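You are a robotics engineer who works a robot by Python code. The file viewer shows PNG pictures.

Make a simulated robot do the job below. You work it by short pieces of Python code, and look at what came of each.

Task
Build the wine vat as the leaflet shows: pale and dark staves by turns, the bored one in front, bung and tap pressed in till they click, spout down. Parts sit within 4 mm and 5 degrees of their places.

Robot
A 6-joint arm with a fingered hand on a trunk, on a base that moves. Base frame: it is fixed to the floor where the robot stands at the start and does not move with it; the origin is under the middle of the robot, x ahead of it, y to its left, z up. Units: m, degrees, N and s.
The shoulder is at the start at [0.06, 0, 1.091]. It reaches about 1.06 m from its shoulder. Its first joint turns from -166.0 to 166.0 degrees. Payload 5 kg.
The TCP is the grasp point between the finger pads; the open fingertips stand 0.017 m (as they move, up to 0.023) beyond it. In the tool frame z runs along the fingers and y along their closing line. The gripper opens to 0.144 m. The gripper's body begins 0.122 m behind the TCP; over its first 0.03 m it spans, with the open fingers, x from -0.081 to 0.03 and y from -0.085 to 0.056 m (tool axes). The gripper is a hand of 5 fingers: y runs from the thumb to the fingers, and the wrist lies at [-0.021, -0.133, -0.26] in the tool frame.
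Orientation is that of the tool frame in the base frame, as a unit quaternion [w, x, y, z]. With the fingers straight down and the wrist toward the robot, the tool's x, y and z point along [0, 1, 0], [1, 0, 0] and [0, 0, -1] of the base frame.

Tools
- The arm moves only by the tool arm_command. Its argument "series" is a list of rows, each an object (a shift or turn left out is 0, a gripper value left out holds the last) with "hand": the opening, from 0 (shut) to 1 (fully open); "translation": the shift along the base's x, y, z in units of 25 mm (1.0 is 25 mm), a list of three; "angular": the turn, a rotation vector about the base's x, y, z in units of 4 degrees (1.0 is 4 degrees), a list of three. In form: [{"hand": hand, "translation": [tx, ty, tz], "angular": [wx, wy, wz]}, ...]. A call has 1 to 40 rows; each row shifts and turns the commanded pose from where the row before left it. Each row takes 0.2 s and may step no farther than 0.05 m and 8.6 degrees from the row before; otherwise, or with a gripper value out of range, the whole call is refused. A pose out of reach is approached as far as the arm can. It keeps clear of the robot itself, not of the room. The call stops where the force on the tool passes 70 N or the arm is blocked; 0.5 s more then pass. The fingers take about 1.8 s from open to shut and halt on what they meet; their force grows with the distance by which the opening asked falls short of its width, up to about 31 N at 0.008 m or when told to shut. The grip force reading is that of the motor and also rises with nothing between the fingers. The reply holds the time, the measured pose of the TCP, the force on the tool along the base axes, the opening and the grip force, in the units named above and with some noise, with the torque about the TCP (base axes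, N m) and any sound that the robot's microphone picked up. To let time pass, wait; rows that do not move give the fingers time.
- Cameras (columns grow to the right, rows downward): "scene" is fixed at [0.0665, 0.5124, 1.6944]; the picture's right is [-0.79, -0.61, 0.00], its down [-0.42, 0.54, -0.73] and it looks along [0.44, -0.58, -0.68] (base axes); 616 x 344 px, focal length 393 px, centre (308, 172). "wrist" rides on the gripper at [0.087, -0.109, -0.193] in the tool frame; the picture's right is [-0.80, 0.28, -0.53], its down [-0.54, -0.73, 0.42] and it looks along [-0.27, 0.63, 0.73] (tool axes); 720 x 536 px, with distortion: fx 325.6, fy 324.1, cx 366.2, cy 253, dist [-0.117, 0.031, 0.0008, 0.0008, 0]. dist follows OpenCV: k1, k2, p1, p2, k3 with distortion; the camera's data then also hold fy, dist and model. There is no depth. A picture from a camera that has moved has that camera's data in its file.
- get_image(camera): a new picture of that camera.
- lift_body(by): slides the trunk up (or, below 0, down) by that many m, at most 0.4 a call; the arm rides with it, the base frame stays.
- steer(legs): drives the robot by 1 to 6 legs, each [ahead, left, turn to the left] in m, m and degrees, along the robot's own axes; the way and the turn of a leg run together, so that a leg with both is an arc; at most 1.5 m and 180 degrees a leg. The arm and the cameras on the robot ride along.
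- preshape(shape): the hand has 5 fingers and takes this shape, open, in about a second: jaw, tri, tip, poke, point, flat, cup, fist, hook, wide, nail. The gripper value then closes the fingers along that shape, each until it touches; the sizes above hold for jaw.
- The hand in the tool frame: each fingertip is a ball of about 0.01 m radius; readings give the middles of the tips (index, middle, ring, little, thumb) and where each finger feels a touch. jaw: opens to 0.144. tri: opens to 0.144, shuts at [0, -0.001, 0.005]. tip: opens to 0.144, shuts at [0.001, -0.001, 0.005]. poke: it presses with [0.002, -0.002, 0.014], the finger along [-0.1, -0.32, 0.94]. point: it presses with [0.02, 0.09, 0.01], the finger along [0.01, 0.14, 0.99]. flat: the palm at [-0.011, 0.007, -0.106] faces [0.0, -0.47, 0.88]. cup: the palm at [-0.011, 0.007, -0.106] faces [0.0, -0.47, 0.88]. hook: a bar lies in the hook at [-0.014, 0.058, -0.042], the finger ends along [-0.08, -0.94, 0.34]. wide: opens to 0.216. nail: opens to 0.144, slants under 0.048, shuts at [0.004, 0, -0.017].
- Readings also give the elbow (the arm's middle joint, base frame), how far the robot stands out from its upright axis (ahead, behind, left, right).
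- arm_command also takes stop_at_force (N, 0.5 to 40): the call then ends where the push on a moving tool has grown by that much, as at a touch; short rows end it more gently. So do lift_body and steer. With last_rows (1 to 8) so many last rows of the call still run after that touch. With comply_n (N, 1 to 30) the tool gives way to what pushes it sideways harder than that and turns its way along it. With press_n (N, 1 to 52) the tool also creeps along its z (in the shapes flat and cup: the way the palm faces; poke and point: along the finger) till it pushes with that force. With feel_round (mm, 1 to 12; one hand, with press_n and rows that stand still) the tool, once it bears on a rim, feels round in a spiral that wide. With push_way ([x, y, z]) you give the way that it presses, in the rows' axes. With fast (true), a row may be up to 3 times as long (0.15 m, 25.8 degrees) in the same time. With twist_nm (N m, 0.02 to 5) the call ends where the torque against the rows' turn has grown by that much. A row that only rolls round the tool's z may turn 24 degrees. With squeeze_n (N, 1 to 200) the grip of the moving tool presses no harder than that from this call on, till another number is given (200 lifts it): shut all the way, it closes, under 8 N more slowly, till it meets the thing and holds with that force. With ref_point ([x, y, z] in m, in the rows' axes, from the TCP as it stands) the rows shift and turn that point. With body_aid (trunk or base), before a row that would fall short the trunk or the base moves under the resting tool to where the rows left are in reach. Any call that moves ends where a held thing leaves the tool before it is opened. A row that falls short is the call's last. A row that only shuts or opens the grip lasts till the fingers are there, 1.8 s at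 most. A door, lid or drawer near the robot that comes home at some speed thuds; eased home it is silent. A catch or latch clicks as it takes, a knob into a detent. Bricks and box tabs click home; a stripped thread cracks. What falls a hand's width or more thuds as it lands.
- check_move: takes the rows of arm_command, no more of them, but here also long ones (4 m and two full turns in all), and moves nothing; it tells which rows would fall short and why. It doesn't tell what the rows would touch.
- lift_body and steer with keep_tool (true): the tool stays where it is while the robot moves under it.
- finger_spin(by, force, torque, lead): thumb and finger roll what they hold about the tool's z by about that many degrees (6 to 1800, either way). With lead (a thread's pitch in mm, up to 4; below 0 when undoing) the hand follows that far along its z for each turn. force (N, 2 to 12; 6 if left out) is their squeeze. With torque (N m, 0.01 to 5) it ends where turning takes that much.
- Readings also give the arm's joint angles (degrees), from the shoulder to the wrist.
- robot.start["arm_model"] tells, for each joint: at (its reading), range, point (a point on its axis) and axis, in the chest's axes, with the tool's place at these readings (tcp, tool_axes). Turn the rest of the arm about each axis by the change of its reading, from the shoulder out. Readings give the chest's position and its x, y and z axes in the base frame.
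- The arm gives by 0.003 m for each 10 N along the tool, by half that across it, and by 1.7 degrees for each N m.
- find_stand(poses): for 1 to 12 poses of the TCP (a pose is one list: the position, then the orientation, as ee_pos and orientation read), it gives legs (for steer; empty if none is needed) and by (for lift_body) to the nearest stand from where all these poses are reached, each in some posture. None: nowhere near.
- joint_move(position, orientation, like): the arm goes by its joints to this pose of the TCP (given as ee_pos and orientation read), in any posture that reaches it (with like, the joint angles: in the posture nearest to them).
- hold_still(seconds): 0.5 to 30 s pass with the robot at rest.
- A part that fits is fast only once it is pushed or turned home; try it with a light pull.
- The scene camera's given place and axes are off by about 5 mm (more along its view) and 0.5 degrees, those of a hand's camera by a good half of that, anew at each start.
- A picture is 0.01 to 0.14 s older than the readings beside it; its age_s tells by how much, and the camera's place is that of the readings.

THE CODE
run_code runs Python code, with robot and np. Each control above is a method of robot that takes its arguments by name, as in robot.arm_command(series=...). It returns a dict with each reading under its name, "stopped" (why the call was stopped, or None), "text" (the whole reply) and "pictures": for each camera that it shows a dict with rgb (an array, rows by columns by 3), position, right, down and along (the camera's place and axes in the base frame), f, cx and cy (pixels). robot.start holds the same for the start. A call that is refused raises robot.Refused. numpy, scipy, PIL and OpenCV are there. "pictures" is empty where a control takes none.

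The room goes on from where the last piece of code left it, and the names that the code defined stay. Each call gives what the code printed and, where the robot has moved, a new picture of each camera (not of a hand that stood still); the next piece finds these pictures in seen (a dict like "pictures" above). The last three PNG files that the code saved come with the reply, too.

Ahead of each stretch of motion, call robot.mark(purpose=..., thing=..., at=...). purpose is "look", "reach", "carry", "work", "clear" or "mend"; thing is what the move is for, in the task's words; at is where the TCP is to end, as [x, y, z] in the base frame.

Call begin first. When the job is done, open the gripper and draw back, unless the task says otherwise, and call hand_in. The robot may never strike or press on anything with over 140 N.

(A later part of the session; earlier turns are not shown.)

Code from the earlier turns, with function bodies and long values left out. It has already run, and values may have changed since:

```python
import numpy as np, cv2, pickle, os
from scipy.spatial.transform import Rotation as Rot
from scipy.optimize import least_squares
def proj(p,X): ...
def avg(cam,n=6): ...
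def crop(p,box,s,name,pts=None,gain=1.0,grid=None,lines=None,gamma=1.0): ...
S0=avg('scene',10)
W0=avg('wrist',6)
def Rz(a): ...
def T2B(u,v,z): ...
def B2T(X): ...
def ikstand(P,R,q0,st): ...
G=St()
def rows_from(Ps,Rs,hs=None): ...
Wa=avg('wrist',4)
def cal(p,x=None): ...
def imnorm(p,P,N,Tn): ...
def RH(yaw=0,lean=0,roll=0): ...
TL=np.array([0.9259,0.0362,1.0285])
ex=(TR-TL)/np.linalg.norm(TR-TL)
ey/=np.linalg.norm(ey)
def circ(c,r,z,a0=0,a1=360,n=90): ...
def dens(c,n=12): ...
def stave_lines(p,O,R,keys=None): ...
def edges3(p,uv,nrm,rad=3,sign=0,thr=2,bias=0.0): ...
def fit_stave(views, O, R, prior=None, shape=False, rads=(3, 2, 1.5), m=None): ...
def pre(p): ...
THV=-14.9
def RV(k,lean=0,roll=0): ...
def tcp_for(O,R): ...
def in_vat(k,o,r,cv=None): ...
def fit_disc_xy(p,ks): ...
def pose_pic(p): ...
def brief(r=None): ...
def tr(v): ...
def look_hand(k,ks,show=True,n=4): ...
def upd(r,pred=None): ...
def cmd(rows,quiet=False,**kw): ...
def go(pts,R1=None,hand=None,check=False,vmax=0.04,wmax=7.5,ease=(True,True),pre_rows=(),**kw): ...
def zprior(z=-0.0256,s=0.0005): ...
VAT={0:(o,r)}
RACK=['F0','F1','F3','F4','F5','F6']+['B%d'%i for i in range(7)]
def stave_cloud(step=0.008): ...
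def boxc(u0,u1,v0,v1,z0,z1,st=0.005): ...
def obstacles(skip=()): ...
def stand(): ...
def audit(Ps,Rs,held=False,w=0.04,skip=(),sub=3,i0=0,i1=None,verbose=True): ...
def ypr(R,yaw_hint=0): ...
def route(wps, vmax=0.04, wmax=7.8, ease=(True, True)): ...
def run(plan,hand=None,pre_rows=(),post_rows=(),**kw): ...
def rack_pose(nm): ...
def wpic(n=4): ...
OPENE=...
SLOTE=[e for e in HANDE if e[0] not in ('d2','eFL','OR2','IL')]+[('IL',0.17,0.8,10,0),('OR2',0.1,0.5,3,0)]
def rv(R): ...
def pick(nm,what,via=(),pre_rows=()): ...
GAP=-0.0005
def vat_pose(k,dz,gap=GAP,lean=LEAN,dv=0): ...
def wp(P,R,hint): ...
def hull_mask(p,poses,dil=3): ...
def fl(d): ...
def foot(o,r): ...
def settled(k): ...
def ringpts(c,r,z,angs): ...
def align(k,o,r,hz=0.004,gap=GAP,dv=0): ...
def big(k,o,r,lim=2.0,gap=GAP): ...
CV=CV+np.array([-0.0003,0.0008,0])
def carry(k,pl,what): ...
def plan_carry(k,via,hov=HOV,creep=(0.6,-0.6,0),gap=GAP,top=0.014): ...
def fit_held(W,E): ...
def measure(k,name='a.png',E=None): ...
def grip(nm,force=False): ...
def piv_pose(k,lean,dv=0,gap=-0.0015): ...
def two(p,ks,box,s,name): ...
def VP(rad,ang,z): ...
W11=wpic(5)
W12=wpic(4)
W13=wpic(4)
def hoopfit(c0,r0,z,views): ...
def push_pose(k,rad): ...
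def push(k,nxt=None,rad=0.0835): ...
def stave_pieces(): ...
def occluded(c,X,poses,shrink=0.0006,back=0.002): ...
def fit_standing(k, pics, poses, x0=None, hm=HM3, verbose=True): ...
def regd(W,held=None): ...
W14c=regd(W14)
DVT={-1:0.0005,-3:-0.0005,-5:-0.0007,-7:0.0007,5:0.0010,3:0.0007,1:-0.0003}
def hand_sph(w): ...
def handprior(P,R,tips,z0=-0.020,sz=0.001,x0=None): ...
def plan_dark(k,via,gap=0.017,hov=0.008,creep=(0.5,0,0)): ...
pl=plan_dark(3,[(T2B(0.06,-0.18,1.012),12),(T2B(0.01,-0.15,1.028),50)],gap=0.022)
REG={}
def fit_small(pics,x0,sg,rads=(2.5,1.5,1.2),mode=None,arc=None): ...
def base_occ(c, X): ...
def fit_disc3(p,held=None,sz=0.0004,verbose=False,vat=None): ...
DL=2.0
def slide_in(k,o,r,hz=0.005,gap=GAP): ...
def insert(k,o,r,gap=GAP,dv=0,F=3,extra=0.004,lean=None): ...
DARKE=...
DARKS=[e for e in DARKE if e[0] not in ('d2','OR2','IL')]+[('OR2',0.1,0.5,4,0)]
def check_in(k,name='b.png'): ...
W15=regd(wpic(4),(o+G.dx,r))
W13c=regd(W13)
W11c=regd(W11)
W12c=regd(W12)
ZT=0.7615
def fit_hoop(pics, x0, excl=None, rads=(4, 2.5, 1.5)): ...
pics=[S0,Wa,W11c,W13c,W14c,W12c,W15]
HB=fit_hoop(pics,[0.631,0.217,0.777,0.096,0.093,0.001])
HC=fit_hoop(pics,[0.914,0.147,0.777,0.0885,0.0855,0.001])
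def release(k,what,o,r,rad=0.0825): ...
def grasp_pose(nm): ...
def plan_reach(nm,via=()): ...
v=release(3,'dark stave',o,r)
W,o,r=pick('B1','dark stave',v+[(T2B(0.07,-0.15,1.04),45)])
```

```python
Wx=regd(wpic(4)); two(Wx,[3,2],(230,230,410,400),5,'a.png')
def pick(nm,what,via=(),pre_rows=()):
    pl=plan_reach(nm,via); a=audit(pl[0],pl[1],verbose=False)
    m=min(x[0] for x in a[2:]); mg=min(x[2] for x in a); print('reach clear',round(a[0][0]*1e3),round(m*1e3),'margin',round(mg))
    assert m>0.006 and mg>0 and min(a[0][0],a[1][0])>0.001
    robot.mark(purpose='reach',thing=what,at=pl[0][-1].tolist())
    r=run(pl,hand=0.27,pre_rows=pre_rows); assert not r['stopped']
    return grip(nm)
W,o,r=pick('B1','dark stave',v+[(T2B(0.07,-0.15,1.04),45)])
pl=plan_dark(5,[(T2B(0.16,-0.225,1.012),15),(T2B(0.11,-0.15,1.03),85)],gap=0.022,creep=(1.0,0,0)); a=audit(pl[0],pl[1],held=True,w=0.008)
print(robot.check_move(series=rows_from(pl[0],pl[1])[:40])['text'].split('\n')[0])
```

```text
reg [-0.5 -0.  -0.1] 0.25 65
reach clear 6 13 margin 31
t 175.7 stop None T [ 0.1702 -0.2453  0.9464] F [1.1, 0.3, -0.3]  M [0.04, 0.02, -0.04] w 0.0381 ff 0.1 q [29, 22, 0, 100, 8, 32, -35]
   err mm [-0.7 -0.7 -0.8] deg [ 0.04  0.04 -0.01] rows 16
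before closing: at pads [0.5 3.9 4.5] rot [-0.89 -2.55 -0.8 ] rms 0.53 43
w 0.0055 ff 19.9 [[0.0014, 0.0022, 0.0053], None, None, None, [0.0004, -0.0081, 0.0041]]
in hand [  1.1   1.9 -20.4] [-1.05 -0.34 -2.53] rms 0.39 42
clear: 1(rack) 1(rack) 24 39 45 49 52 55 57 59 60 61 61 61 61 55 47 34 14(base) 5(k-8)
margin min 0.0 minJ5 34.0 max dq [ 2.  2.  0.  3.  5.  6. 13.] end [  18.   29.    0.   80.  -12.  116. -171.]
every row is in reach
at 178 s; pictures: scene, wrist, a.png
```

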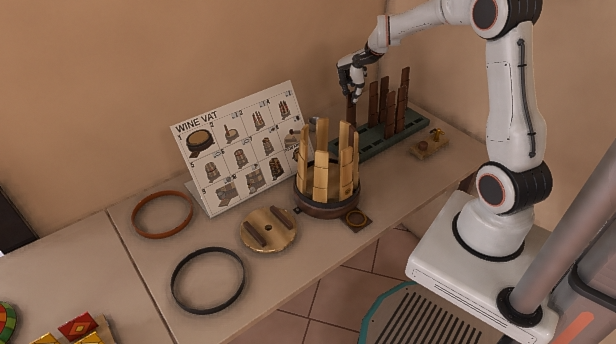

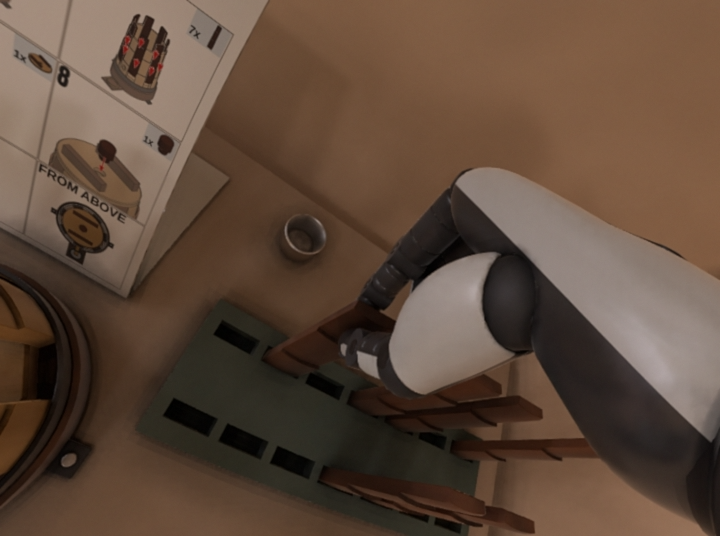

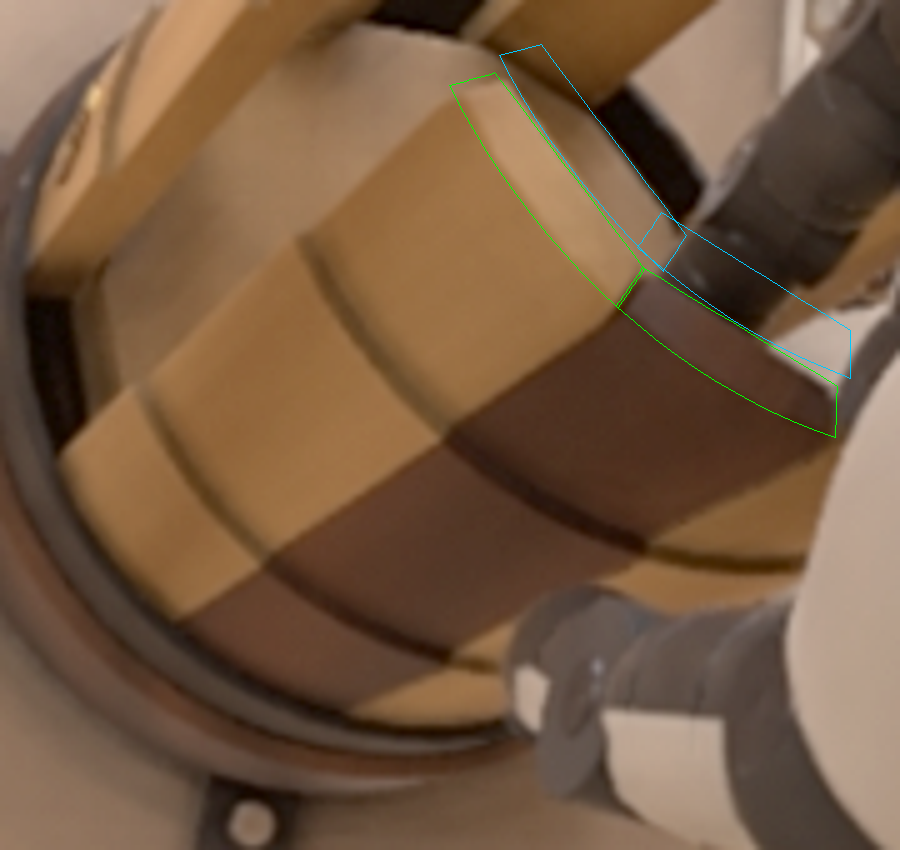

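```python
st=stand(); print(st)
def qat(k,dz,gap,st,Rt=None,q0=None):
    sv=G.Rt
    if Rt is not None: G.Rt=Rt
    P,R=tcp_for(*vat_pose(k,dz,gap=gap,lean=2.0)); G.Rt=sv
    q,e=ikstand(P,R,q0,st); return q,e
q0=np.array([18,29,0,80,-12,116,-171.])
for nm,Rt in (('as is',Rot.from_rotvec(np.radians([0,-0.3,-2.5])).as_matrix()),('yaw0',np.eye(3)),('roll+8',Rot.from_rotvec(np.radians([0,8,0])).as_matrix()),('roll-8',Rot.from_rotvec(np.radians([0,-8,0])).as_matrix())):
    print(nm,[qat(5,dz,g,st,Rt,q0)[0][6].round(1) for dz,g in ((0.014,0.038),(0.008,0.022),(0.005,0),(-0.024,0),(0.02,0.008))])
crop(W,(250,270,410,400),6,'a.png',gain=1.9,gamma=0.7,lines=stave_lines(W,o,r,('d2','eFL','IL','topI','u2','u1','OR2','OR1')))
```

```text
(0.0221, -0.2402, np.float64(0.20053440944962445), -0.00029999999999996696)
as is [np.float64(-172.6), np.float64(-170.8), np.float64(-168.6), np.float64(-168.1), np.float64(-169.7)]
yaw0 [np.float64(-175.3), np.float64(-173.4), np.float64(-171.2), np.float64(-170.5), np.float64(-172.4)]
roll+8 [np.float64(-178.4), np.float64(-176.9), np.float64(-174.9), np.float64(-174.8), np.float64(-175.7)]
roll-8 [np.float64(-174.4), np.float64(-172.0), np.float64(-169.2), np.float64(-167.9), np.float64(-170.9)]
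at 178 s; pictures: a.png
```

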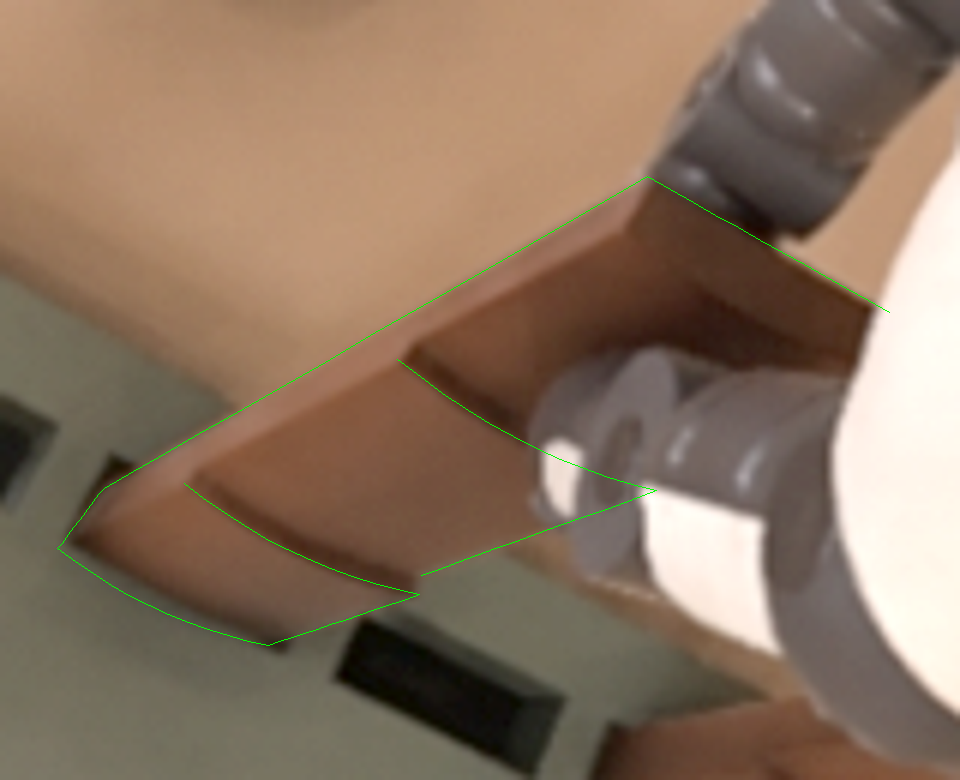

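```python
def plan_dark(k,via,gap=0.022,hov=0.008,creep=(1.0,0,0),less=0):
    up=-(G.R@G.Rt)[:,2]; a=ypr(G.R,G.yaw); sv=G.Rt
    G.Rt=Rot.from_rotvec(np.radians(creep)).as_matrix()@sv
    Ph,Rh=tcp_for(*vat_pose(k,hov,gap=gap,dv=DVT[k],lean=2.0)); P2,_=tcp_for(*vat_pose(k,hov+0.006,gap=gap+0.016,dv=DVT[k],lean=2.0)); G.Rt=sv
    return route([(G.P+up*0.032,)+tuple(a)]+list(via)+[wp(P2,Rz(-2.5*less)@Rh,k*25.7),wp(Ph,Rz(-less)@Rh,k*25.7)])
pl=plan_dark(5,[(T2B(0.16,-0.225,1.012),15),(T2B(0.11,-0.15,1.03),85)],gap=0.023,less=2.5); a=audit(pl[0],pl[1],held=True,w=0.008)
assert min(x[0] for x in a[3:])>0.004
o,r=carry(5,pl,'dark stave')
```

```text
clear: 1(rack) 1(rack) 24 39 45 49 52 55 57 59 60 61 61 61 56 43 27 14(base) 6(k-8)
margin min 3.7 minJ5 34.0 max dq [ 2.  2.  0.  2.  5.  6. 13.] end [  18.   29.    0.   80.  -10.  114. -168.]
t 181.9 stop None T [ 0.0603 -0.0772  1.0174] F [0.0, -0.3, -0.9]  M [0.02, 0.02, 0.0] w 0.0051 ff 19.8 q [18, 29, 0, 80, -10, 114, -168]
   err mm [0.7 0.4 0.6] deg [ 0.01 -0.1  -0.11] rows 19
in hand [  1.    2.3 -20.4] [-0.1  -0.1  -3.01] rms 0.43 58 | disc [-0.7 -2.   0. ] 0.24 49
{'gap': 20.69, 'side': -0.67, 'footz': 8.6, 'roll': 0.18, 'lean': 1.96, 'yaw': -2.13}
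at 182 s; pictures: scene, wrist, a.png
```

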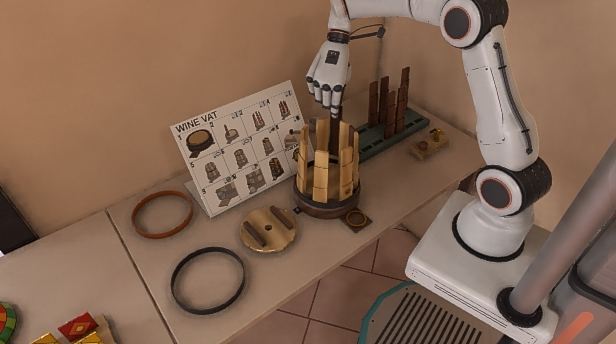

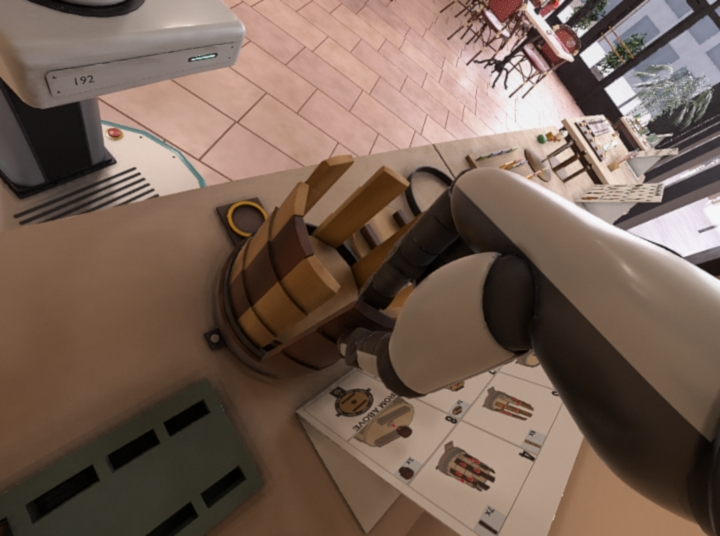

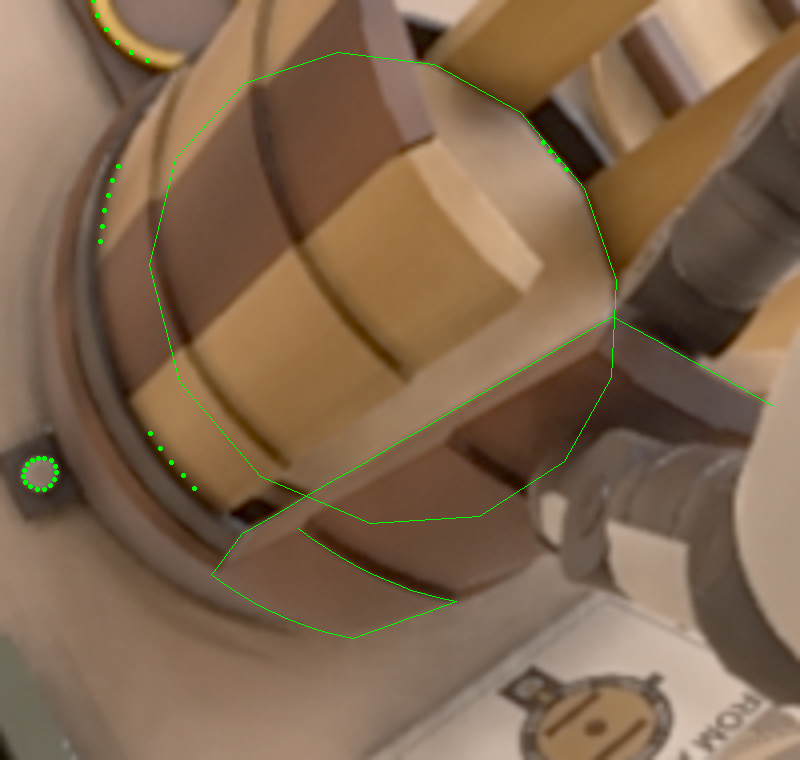

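```python
def slide_in(k,o,r,hz=0.005,gap=GAP):
    ot,rt=vat_pose(k,hz,gap,dv=DVT[k],lean=DL-0.3); M=rt@r.T; Pv=G.P-G.dx
    P1=foot(ot,rt)+M@(Pv-foot(o,r)); d=P1-Pv; w=np.degrees(Rot.from_matrix(M).as_rotvec())/4
    n=Rz(THV+k*360/14)[:,0]; dr=n*(d@n); dl=d-dr
    rows=[{'translation':tr(dr*a+dl*b),'angular':(w*b).tolist()} for a,b in ((0.15,0.6),(0.27,0.4),(0.27,0),(0.2,0),(0.11,0))]
    r_=cmd(rows,quiet=True); print('slide F',r_['contact_force'],r_['stopped'],'J6',r_['joint angles'][6])
    return measure(k,E=DARKE)
def seat(k,o,r):
    a=in_vat(k,o,r); assert abs(a['gap']+0.5)<2.5 and abs(a['side'])<3.5,a
    dv=0.5*DVT[k]+0.5*a['side']*1e-3
    dp=insert(k,o,r,dv=dv); o,r=check_in(k); assert dp<-0.020
    return o,r
o,r=slide_in(5,o,r); o,r=seat(5,o,r)
```

```text
slide F [0.8, -0.9, -1.2] None J6 -168.2
in hand [  1.3   2.  -20.5] [-0.17 -0.68 -2.1 ] rms 0.36 55 | disc [-0.1 -0.8  0.1] 0.22 47
{'gap': 0.8, 'side': 0.25, 'footz': 5.3, 'roll': -0.5, 'lean': 1.73, 'yaw': -0.98}
corr [ 2.2 -1.2 -1. ] [-0.5  0.4  1. ] | stop stopped in row 10: foot z -25.3 F [0.3, -0.6, -0.2] 
seated? {'gap': -0.86, 'side': -3.12, 'footz': -25.2, 'roll': -1.28, 'lean': 2.5, 'yaw': -0.03} 0.28 disc [-0.2 -1.8  0.2] 44
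at 186 s; pictures: scene, wrist, a.png, b.png
```

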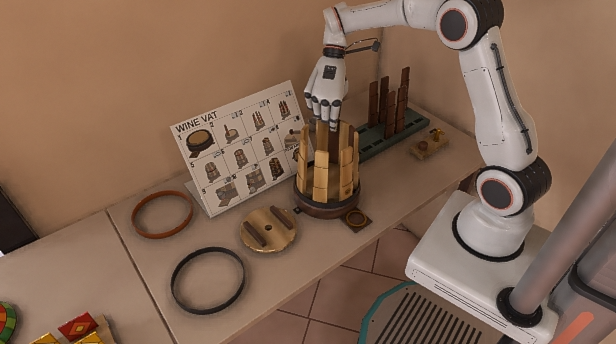

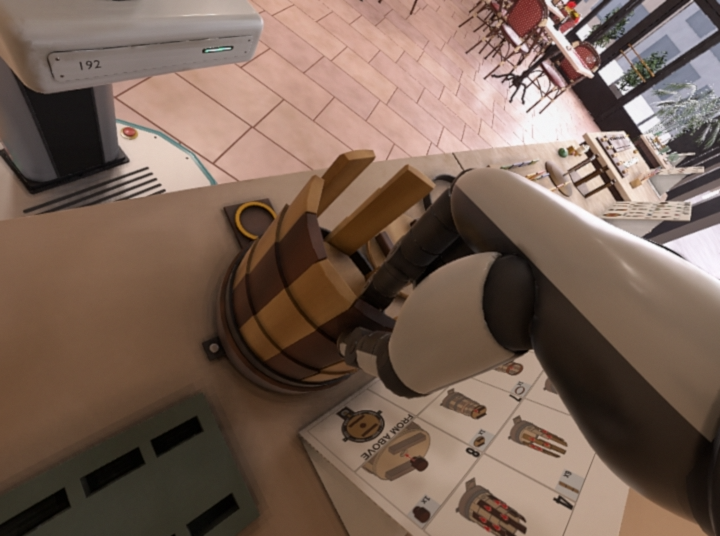

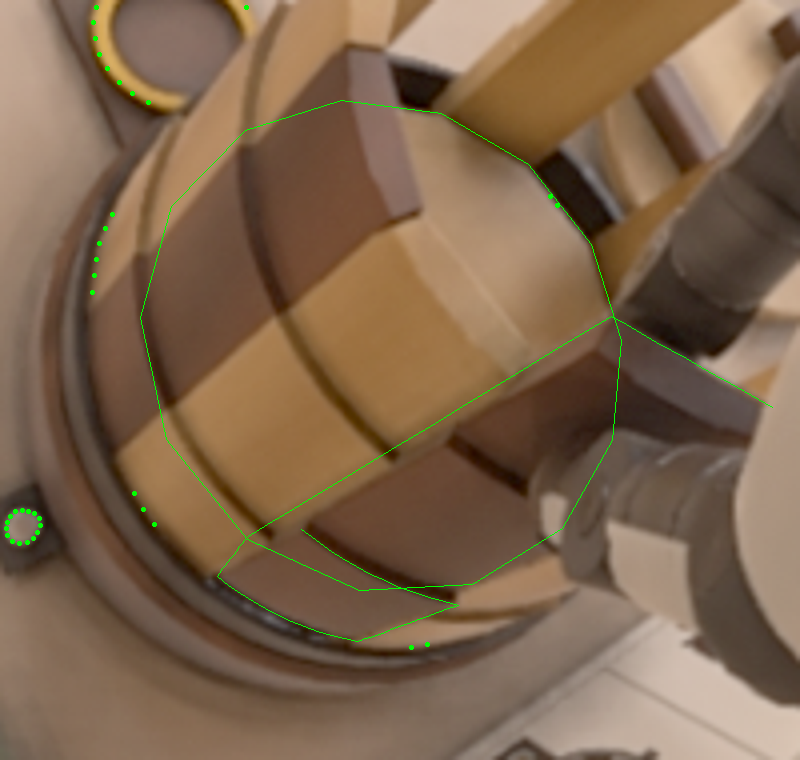

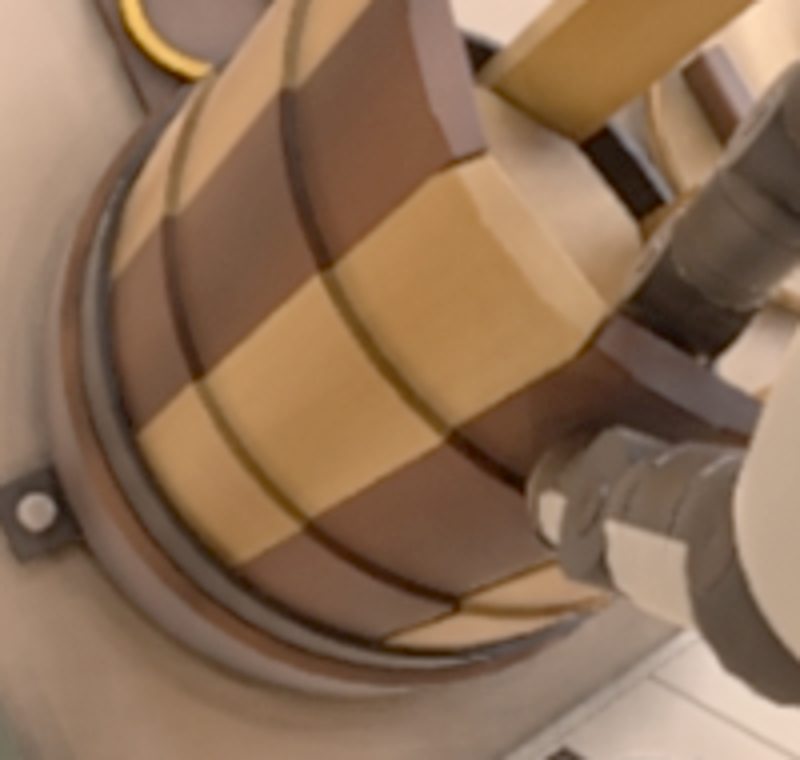

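```python
v=release(5,'dark stave',o,r)
W,o,r=pick('B3','dark stave',v+[(T2B(0.11,-0.18,1.04),70)])
pl=plan_dark(-7,[(T2B(0.168,-0.335,1.012),-12),(T2B(0.145,-0.18,1.03),-95),(T2B(0.13,-0.06,1.03),-155)],gap=0.022); a=audit(pl[0],pl[1],held=True,w=0.008)
print(robot.check_move(series=rows_from(pl[0],pl[1])[:40])['text'].split('\n')[0])
```

```text
lever 10.1 [-2.0, 2.1, -0.7]
reach clear 7 11 margin 2
t 194.2 stop None T [ 0.1711 -0.3566  0.947 ] F [0.0, -1.1, 0.7]  M [-0.02, 0.0, 0.01] w 0.0379 ff 0.1 q [40, 28, 0, 92, 13, 39, -51]
   err mm [ 0.3 -0.8 -0.2] deg [-0.05  0.12 -0.11] rows 22
before closing: at pads [0.4 1.1 5.4] rot [-1.02 -0.04  0.46] rms 0.26 47
w 0.0048 ff 20.0 [[0.001, 0.0047, 0.0065], None, None, None, [0.0013, -0.0055, 0.0044]]
in hand [ -4.2   4.3 -19.6] [ 0.24  1.78 -2.76] rms 0.43 42
clear: 0(rack) 1(rack) 19 37 46 49 52 54 56 57 59 59 60 60 60 60 58 46 36 29 25 25 27 26 21 14(base) 4(k-6)
margin min -99 minJ5 39.0 max dq [ 3.  4.  0.  6. 34. 30. 38.] end [  4.  48.   0.  50. -59. 159. 126.]
would fall short: row 22, 23, 24 (row 22: joint 5 at its end (1 is at the shoulder); short by 0.014 m and 7.0 degrees; another posture of the arm reaches the last pose; with body_aid the robot looks for a place from which the rows are in reach)
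at 196 s; pictures: scene, wrist
```

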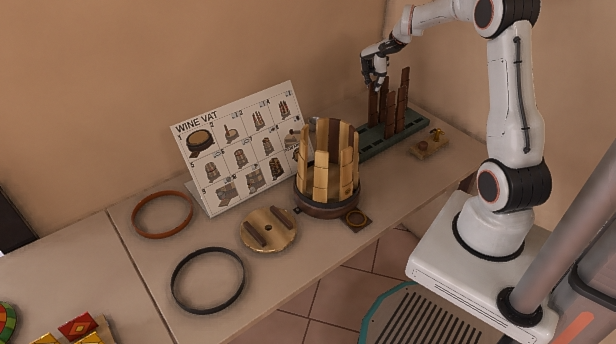

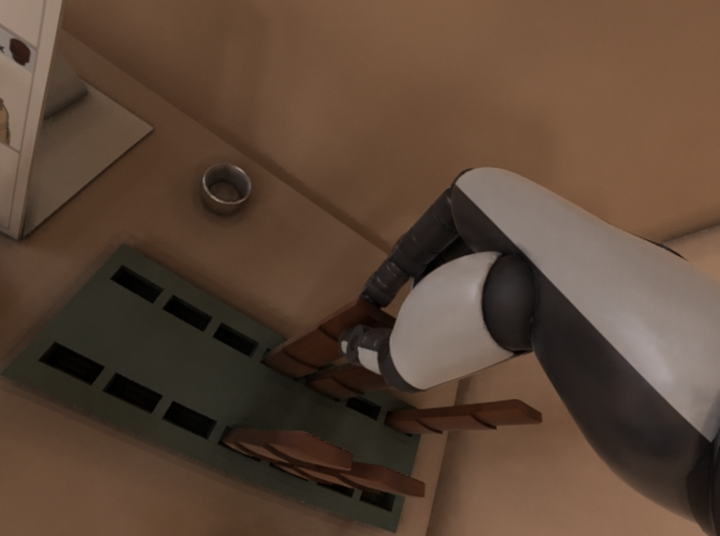

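```python
def regrip_fit(x0,z0):
    G.x0=x0; G.Ot=np.array([x0,0.003,z0]); G.Rt=Rot.from_rotvec(np.radians([-0.8,-0.3,-1])).as_matrix()
    W=wpic(5); o,r,rms,n=fit_held(W,SLOTE); G.Ot=G.R.T@(o-G.P); G.Rt=G.R.T@r; print('in hand',(G.Ot*1e3).round(1),rv(G.Rt),'rms',round(rms,2),n); return W,o,r
W,o,r=regrip_fit(0.001,-0.0196)
crop(W,(250,270,410,400),5,'a.png',gain=1.9,gamma=0.7,lines=stave_lines(W,o,r,('d2','eFL','IL','topI','u2','u1','OR2','OR1')))
st=list(stand())
for l in (0.04,0.055,0.07):
    st[3]=l
    print(l,[qat(k,dz,g,st,None,np.array([4,45,0,60,-50,140,126.]))[0][5].round() for k in (-7,-5) for dz,g in ((0.014,0.04),(0.008,0.022),(0.025,0.008))])
```

```text
in hand [  1.1   4.5 -19.7] [ 0.35 -0.38 -0.83] rms 0.3 47
0.04 [np.float64(156.0), np.float64(146.0), np.float64(145.0), np.float64(138.0), np.float64(133.0), np.float64(133.0)]
0.055 [np.float64(151.0), np.float64(142.0), np.float64(141.0), np.float64(135.0), np.float64(130.0), np.float64(130.0)]
0.07 [np.float64(147.0), np.float64(139.0), np.float64(138.0), np.float64(132.0), np.float64(127.0), np.float64(128.0)]
at 196 s; pictures: a.png
```

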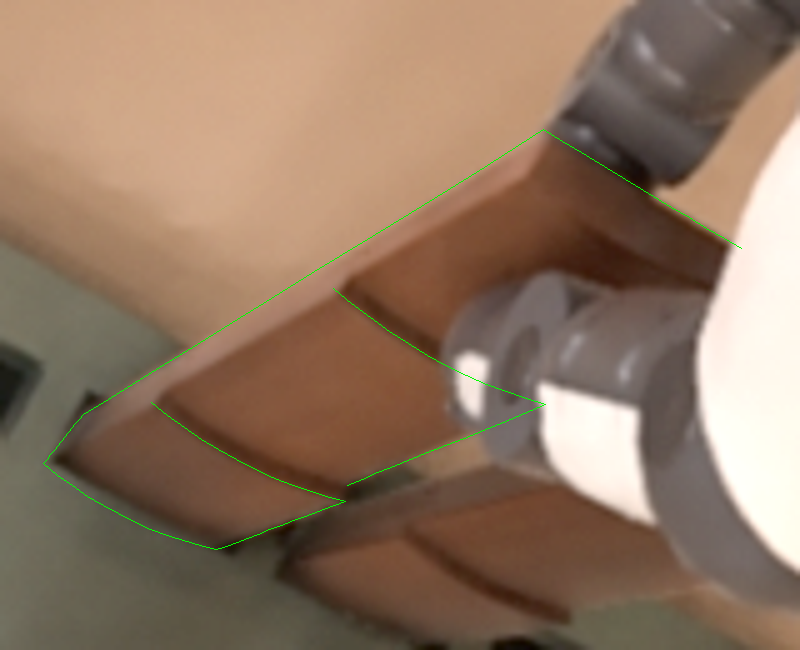

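```python
robot.mark(purpose='carry',thing='dark stave',at=tcp_for(*vat_pose(-7,-0.024))[0].tolist())
up=-(G.R@G.Rt)[:,2]
cmd([{'translation':tr(up*d)} for d in (0.010,0.015)],quiet=True)
P0=G.P+np.array([0,0,0.06]); upd(robot.lift_body(by=0.06),(P0,G.R)); brief(); print(stand())
def plan_dark(k,via,gap=0.022,hov=0.008,creep=(1.0,0,0),less=0,lift=True):
    up=-(G.R@G.Rt)[:,2]; a=ypr(G.R,G.yaw); sv=G.Rt
    G.Rt=Rot.from_rotvec(np.radians(creep)).as_matrix()@sv
    Ph,Rh=tcp_for(*vat_pose(k,hov,gap=gap,dv=DVT[k],lean=2.0)); P2,_=tcp_for(*vat_pose(k,hov+0.006,gap=gap+0.016,dv=DVT[k],lean=2.0)); G.Rt=sv
    return route(([(G.P+up*0.032,)+tuple(a)] if lift else [])+list(via)+[wp(P2,Rz(-2.5*less)@Rh,k*25.7),wp(Ph,Rz(-less)@Rh,k*25.7)])
pl=plan_dark(-7,[(T2B(0.145,-0.18,1.03),-85),(T2B(0.13,-0.06,1.03),-152)],gap=0.024,creep=(0.7,0,0),lift=False); a=audit(pl[0],pl[1],held=True,w=0.008)
assert min(x[0] for x in a[3:])>0.004
o,r=carry(-7,pl,'dark stave')
```

```text
t 198.5 stop None T [ 0.1728 -0.3572  1.0316] F [0.3, 0.0, -0.8]  M [-0.02, -0.01, 0.02] w 0.0049 ff 20.1 q [40, 26, 0, 90, 11, 42, -50]
(0.0215, -0.2409, np.float64(0.20053440944962445), 0.0593999999999999)
clear: 15 25 40 55 58 61 61 61 61 61 61 61 61 61 59 49 40 32 26 24 23 25 27 23 16 7(k-6)
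margin min 9.8 minJ5 33.0 max dq [ 3.  3.  0.  5. 12.  8. 20.] end [  2.  51.   0.  54. -48. 143. 138.]
t 204.1 stop None T [0.1005 0.0002 1.018 ] F [-0.1, 0.1, -0.4]  M [0.04, -0.04, 0.02] w 0.0054 ff 19.6 q [2, 50, 0, 54, -49, 144, 138]
   err mm [0.1 0.3 0.5] deg [-0.07  0.02 -0.07] rows 26
in hand [  1.3   4.8 -19.8] [ 1.08 -0.85  0.12] rms 0.43 58 | disc [ 1.  -0.1 -0. ] 0.2 30
{'gap': 22.74, 'side': -0.82, 'footz': 8.7, 'roll': -0.41, 'lean': 2.04, 'yaw': -1.03}
at 204 s; pictures: scene, wrist, a.png
```

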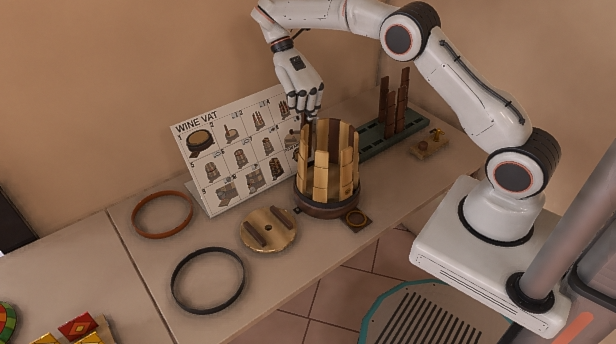

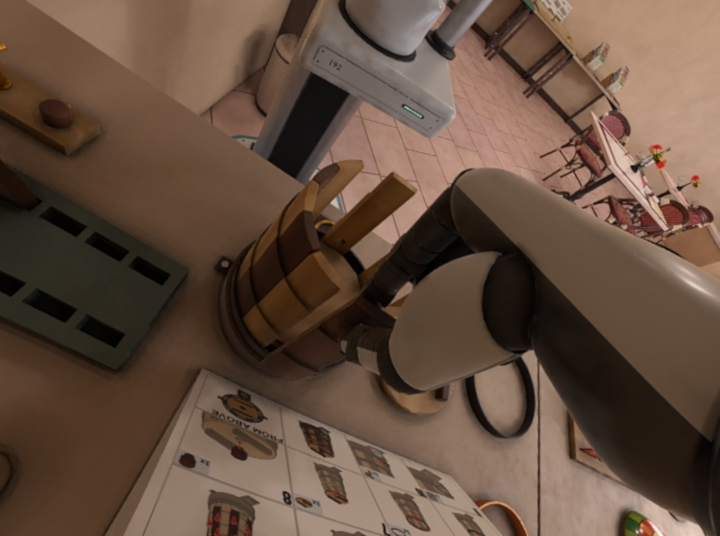

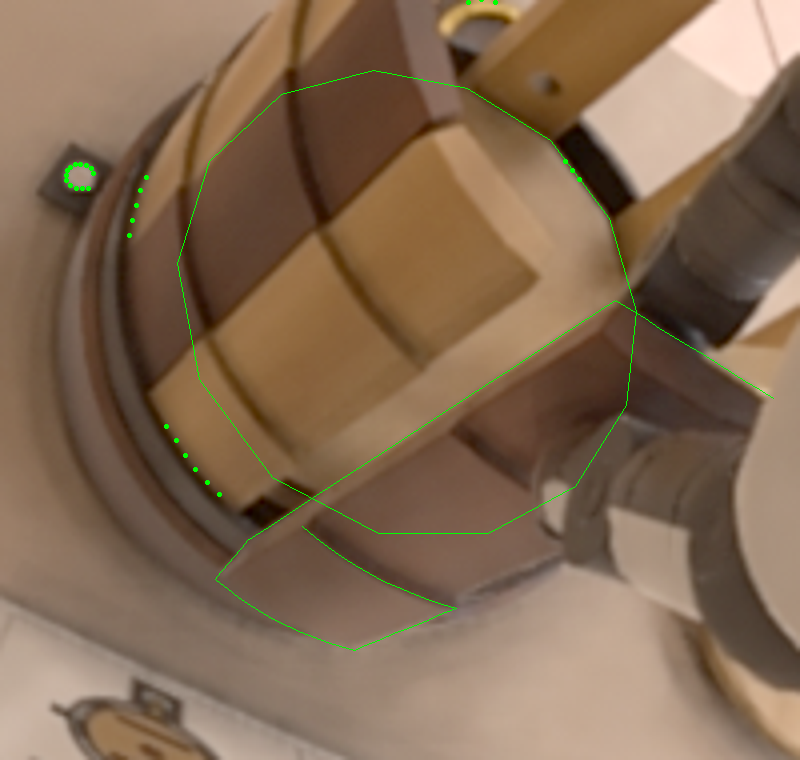

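```python
def grip(nm,force=False):
    W=wpic(); o0,r0=rack_pose(nm)
    o,r,_,rms,n=fit_stave([(W,OPENE,1)],o0,r0,prior=lambda o,r:np.r_[(o[2]-o0[2])/0.0008,(o-o0)[:2]/0.002,rv(r@r0.T)/0.6],rads=(3,2,1.5))
    ot=G.R.T@(o+r[:,2]*0.025-G.P); print('before closing: at pads',(ot*1e3).round(1),'rot',rv(G.R.T@r),'rms',round(rms,2),n)
    if (abs(ot[0])>0.003 or abs(ot[1]-0.002)>0.004 or rms>0.7) and not force:
        crop(W,(250,270,410,400),6,'a.png',gain=1.5,gamma=0.7,lines=stave_lines(W,o,r)); raise RuntimeError('look first')
    z0=(G.R.T@(o-G.P))[2]
    cmd([{'hand':0.0}],quiet=True,squeeze_n=20); print('w',G.r['gripper_width'],'ff',G.r['finger_force'])
    RACK.remove(nm); G.nm=nm
    return regrip_fit(ot[0]+0.0004,z0)
o,r=slide_in(-7,o,r); o,r=seat(-7,o,r); os.remove('a.png')
v=release(-7,'dark stave',o,r)
W,o,r=pick('B4','dark stave',v+[(T2B(0.10,-0.08,1.04),-135),(T2B(0.15,-0.27,1.04),-35)])
pl=plan_dark(-5,[(T2B(0.168,-0.39,1.012),-6),(T2B(0.148,-0.18,1.03),-65),(T2B(0.137,-0.05,1.03),-105),(T2B(0.125,0.04,1.03),-120)],gap=0.024,creep=(0.7,0,0)); a=audit(pl[0],pl[1],held=True,w=0.008)
print(robot.check_move(series=rows_from(pl[0],pl[1])[:40])['text'].split('\n')[0])
```

```text
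slide F [0.5, -0.2, -1.1] None J6 141.1
in hand [  1.1   4.5 -19.9] [ 0.98 -0.42  1.39] rms 0.34 55 | disc [ 1.1 -0.9 -0. ] 0.15 33
{'gap': -1.04, 'side': 0.75, 'footz': 4.9, 'roll': 0.32, 'lean': 1.52, 'yaw': -1.26}
corr [ 1.1  1.  -1. ] [ 0.2 -0.5  1.3] | stop stopped in row 10: foot z -23.8 F [0.2, 0.9, 0.2] 
seated? {'gap': -1.66, 'side': -2.06, 'footz': -23.6, 'roll': -1.55, 'lean': 1.99, 'yaw': -0.0} 0.39 disc [ 0.9 -0.4 -0. ] 32
lever 9.4 [-1.2, 0.8, 2.5]
reach clear 5 14 margin 21
t 218.4 stop None T [ 0.1711 -0.4113  0.948 ] F [1.0, -0.5, 1.0]  M [0.0, 0.01, 0.0] w 0.04 ff 0.1 q [45, 36, 0, 88, 20, 37, -61]
   err mm [0.6 0.2 0.7] deg [ 0.01  0.13 -0.01] rows 29
before closing: at pads [-1.1  0.4  6.5] rot [-1.12 -0.31  0.33] rms 0.32 46
w 0.0101 ff 19.6
in hand [ -0.6   7.1 -18.5] [ 1.09 -0.34 -1.62] rms 0.38 51
clear: 1(rack) 0(rack) 26 44 49 48 54 57 58 59 59 59 44 26 15 16 17 19 21 26 17 8(base)
margin min 22.8 minJ5 31.0 max dq [ 5.  6.  0.  7. 14. 10. 22.] end [-14.  44.   0.  65. -62. 134. 111.]
every row is in reach
at 221 s; pictures: scene, wrist, b.png
```

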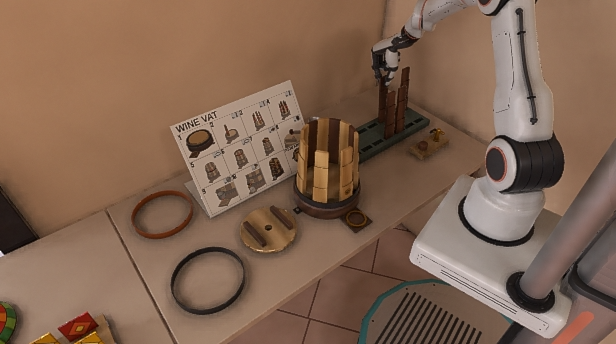

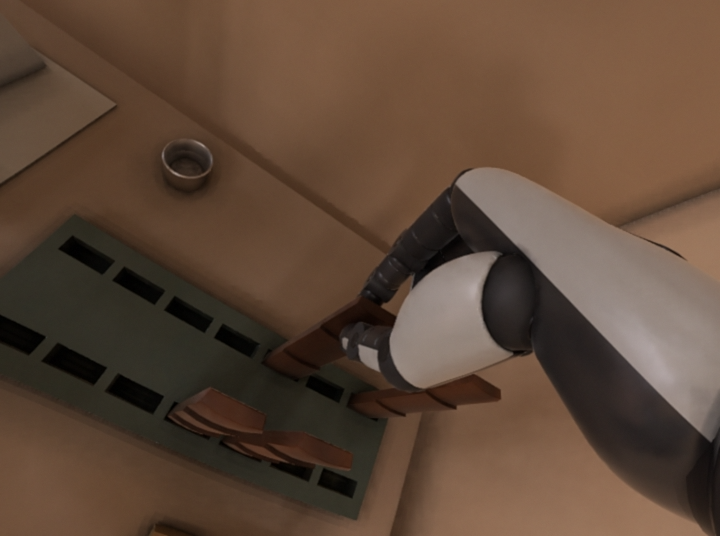

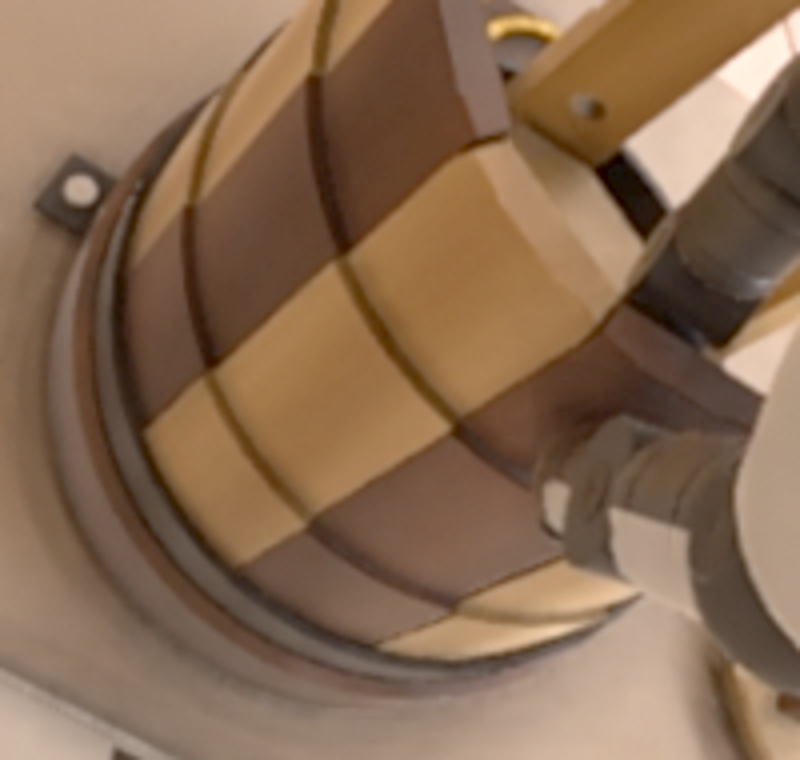

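```python
print(G.r['fingertips'],G.r['touch'],G.r['contact_force'])
o,r=carry(-5,pl,'dark stave')
```

```text
[[0.0024, 0.0136, 0.0046], [-0.012, -0.0047, -0.0737], [-0.0347, -0.01, -0.0851], [-0.0508, -0.011, -0.0937], [0.0003, -0.0118, 0.0024]] [[0.002, 0.0082, 0.0047], None, None, None, [0.0002, -0.0044, 0.0039]] [-0.6, -0.2, -0.2]
t 225.4 stop None T [0.064  0.0824 1.0185] F [0.4, -0.5, -0.9]  M [-0.02, 0.01, 0.02] w 0.0092 ff 19.6 q [-14, 44, 0, 64, -62, 134, 111]
   err mm [ 0.3  1.  -0.1] deg [-0.06 -0.06  0.03] rows 22
in hand [ -0.5   6.8 -18.6] [ 0.97 -0.43 -3.31] rms 0.41 59 | disc [-1.1 -1.1  0. ] 0.13 28
{'gap': 23.56, 'side': -1.53, 'footz': 7.9, 'roll': -0.02, 'lean': 1.19, 'yaw': 1.72}
at 225 s; pictures: scene, wrist, a.png
```

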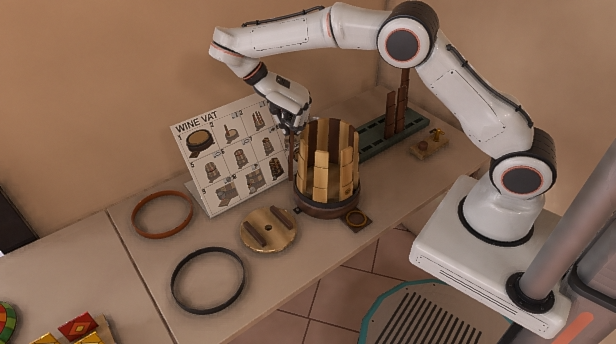

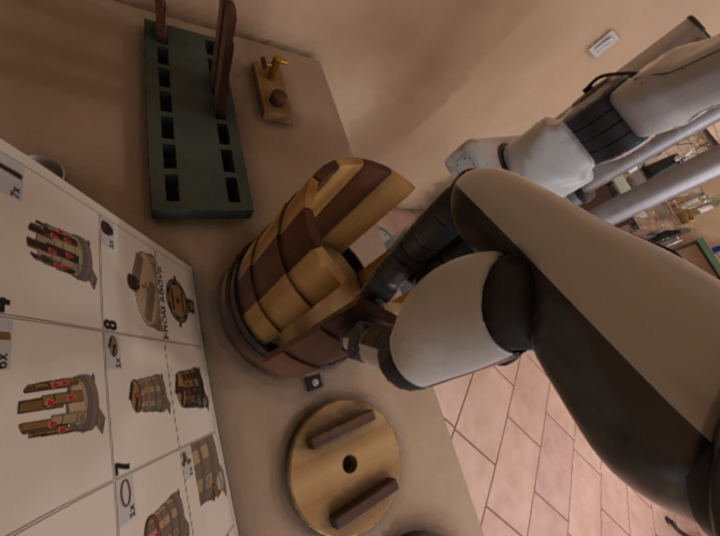

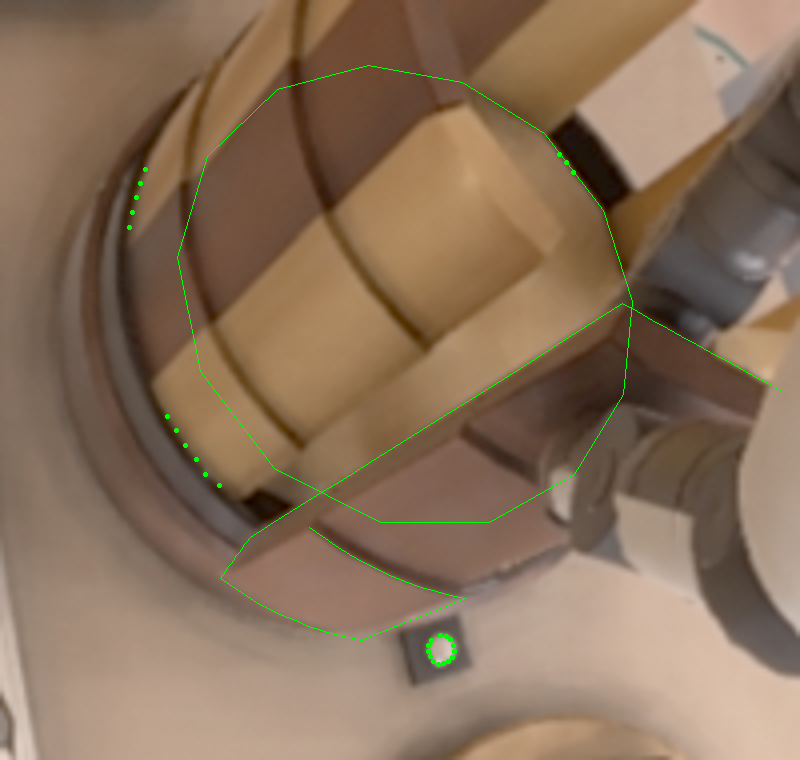

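```python
o,r=slide_in(-5,o,r); o,r=seat(-5,o,r); os.remove('a.png')
v=release(-5,'dark stave',o,r)
W,o,r=pick('B6','dark stave',v+[(T2B(0.09,-0.06,1.045),-90),(T2B(0.15,-0.35,1.04),-20)])
pl=plan_dark(-3,[(T2B(0.17,-0.50,1.012),-3),(T2B(0.152,-0.2,1.03),-30),(T2B(0.146,-0.03,1.03),-50),(T2B(0.112,0.08,1.03),-62),(T2B(0.04,0.132,1.03),-72)],gap=0.024,creep=(0.5,0,0)); a=audit(pl[0],pl[1],held=True,w=0.008)
print(robot.check_move(series=rows_from(pl[0],pl[1])[:40])['text'].split('\n')[0])
```

```text
slide F [-0.2, 0.1, 0.5] None J6 115.7
in hand [ -0.    7.  -18.6] [ 1.04 -1.6  -3.75] rms 0.32 54 | disc [ 0.5  0.4 -0. ] 0.2 32
{'gap': -3.06, 'side': -4.02, 'footz': 4.8, 'roll': -1.12, 'lean': 1.72, 'yaw': 0.38}
Traceback (most recent call last):
  File "code78", line 2, in <module>
    o,r=slide_in(-5,o,r); o,r=seat(-5,o,r); os.remove('a.png')
                              ~~~~^^^^^^^^
  File "code72", line 10, in seat
    a=in_vat(k,o,r); assert abs(a['gap']+0.5)<2.5 and abs(a['side'])<3.5,a
                            ^^^^^^^^^^^^^^^^^^^^^^^^^^^^^^^^^^^^^^^^^^^^
AssertionError: {'gap': np.float64(-3.06), 'side': np.float64(-4.02), 'footz': np.float64(4.8), 'roll': np.float64(-1.12), 'lean': np.float64(1.72), 'yaw': np.float64(0.38)}
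at 228 s; pictures: scene, wrist, a.png
```

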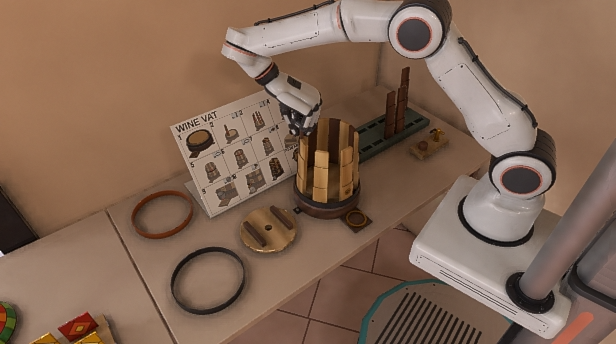

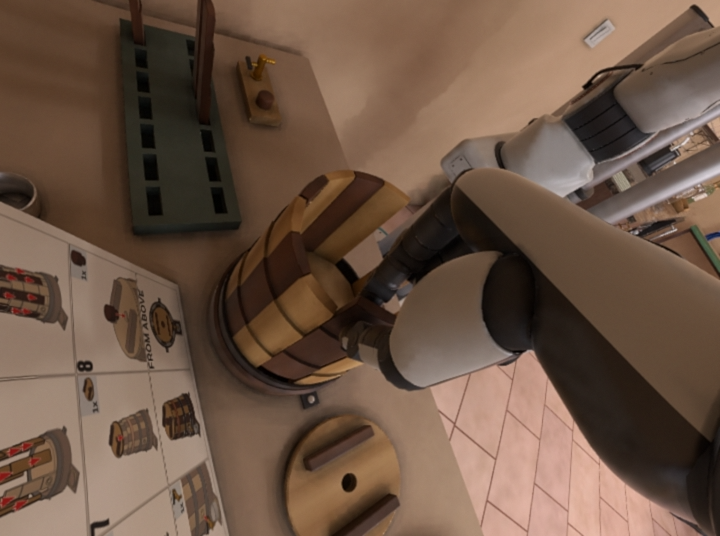

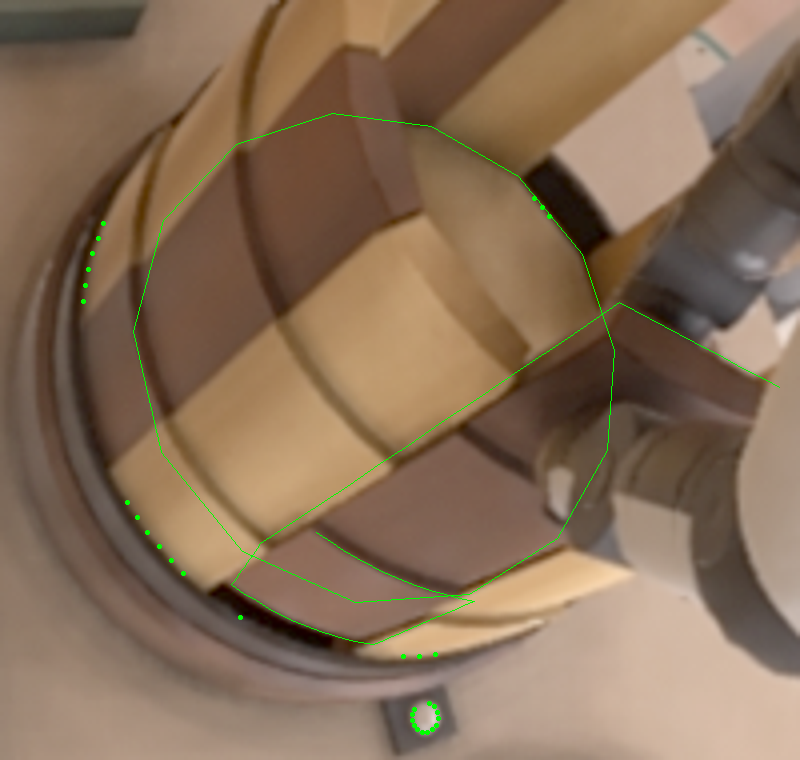

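```python
def fit_pitch(W,E):
    Ot0,Rt0=G.Ot.copy(),G.Rt.copy(); a0=rv(Rt0)
    def pr(o,r):
        ot=G.R.T@(o-G.P); a=np.degrees(Rot.from_matrix(G.R.T@r).as_rotvec())
        return np.repeat(np.r_[(ot[0]-Ot0[0])/0.0005,(ot[2]-Ot0[2])/0.0005,(a[1]-a0[1])/0.2,(a[2]-a0[2])/1.5],4)
    o,r,_,rms,n=fit_stave([(W,E,1)],G.P+G.R@Ot0,G.R@Rt0,prior=pr,rads=(2.5,1.6,1.3)); return o,r,rms,n
PITCHE=[e for e in DARKE if e[0][:2] not in ('OR','IL')]
def measure_in(k,name='a.png',E=PITCHE):
    W=wpic(5); o,r,rms,n=fit_pitch(W,E); G.Ot=G.R.T@(o-G.P); G.Rt=G.R.T@r
    dx,rms2,n2,e=fit_disc3(W,(o,r)); print('in hand',(G.Ot*1e3).round(1),rv(G.Rt),'rms',round(rms,2),'| disc',(dx[:3]*1e3).round(1),n2,fl(in_vat(k,o-dx[:3],r)))
    if name: crop(W,(205,220,405,410),4,name,gain=1.5,gamma=0.6,lines=stave_lines(W,o,r,('d2','topI','u2')) if E is PITCHE else None)
    G.W=W; G.dx=dx[:3]; return o-dx[:3],r
def check_in(k,name='b.png'): return measure_in(k,name,[e for e in PITCHE if e[0]!='d2'])
def slide_in(k,o,r,hz=0.005,gap=GAP):
    ot,rt=vat_pose(k,hz,gap,dv=DVT[k],lean=DL-0.2); M=rt@r.T; Pv=G.P-G.dx
    P1=foot(ot,rt)+M@(Pv-foot(o,r)); d=P1-Pv; w=np.degrees(Rot.from_matrix(M).as_rotvec())/4
    n=Rz(THV+k*360/14)[:,0]; dr=n*(d@n); dl=d-dr
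    rows=[{'translation':tr(dr*a+dl*b),'angular':(w*b).tolist()} for a,b in ((0.15,0.6),(0.27,0.4),(0.27,0),(0.2,0),(0.11,0))]
    r_=cmd(rows,quiet=True); print('slide F',r_['contact_force'],r_['stopped'])
    return measure_in(k)
def seat(k,o,r):
    a=in_vat(k,o,r); assert abs(a['gap']+0.5)<3 and abs(a['side'])<3.5,a
    dp=insert(k,o,r,dv=0.6*DVT[k]+0.4*a['side']*1e-3); o,r=check_in(k); assert dp<-0.020
    return o,r
G.Ot=np.array([-0.0005,0.0068,-0.0186]); G.Rt=Rot.from_rotvec(np.radians([0.97,-0.43,-3.31])).as_matrix()
o,r=measure_in(-5); o,r=seat(-5,o,r)
```

```text
in hand [ -0.5   6.9 -18.6] [ 1.05 -0.43 -3.32] rms 0.13 | disc [ 0.5  0.4 -0. ] 36 {'gap': -3.17, 'side': -0.23, 'footz': 4.7, 'roll': 0.05, 'lean': 1.7, 'yaw': -0.06}
corr [-2.6 -0.3 -1. ] [ 0. -0.  0.] | stop stopped in row 10: foot z -22.8 F [1.1, -0.4, 1.2] 
in hand [ -0.5   7.4 -18.6] [ 1.15 -0.43 -3.28] rms 0.18 | disc [ 0.4 -0.7 -0. ] 31 {'gap': -0.59, 'side': -0.33, 'footz': -22.8, 'roll': 0.13, 'lean': 1.67, 'yaw': -0.14}
at 230 s; pictures: scene, wrist, a.png, b.png
```

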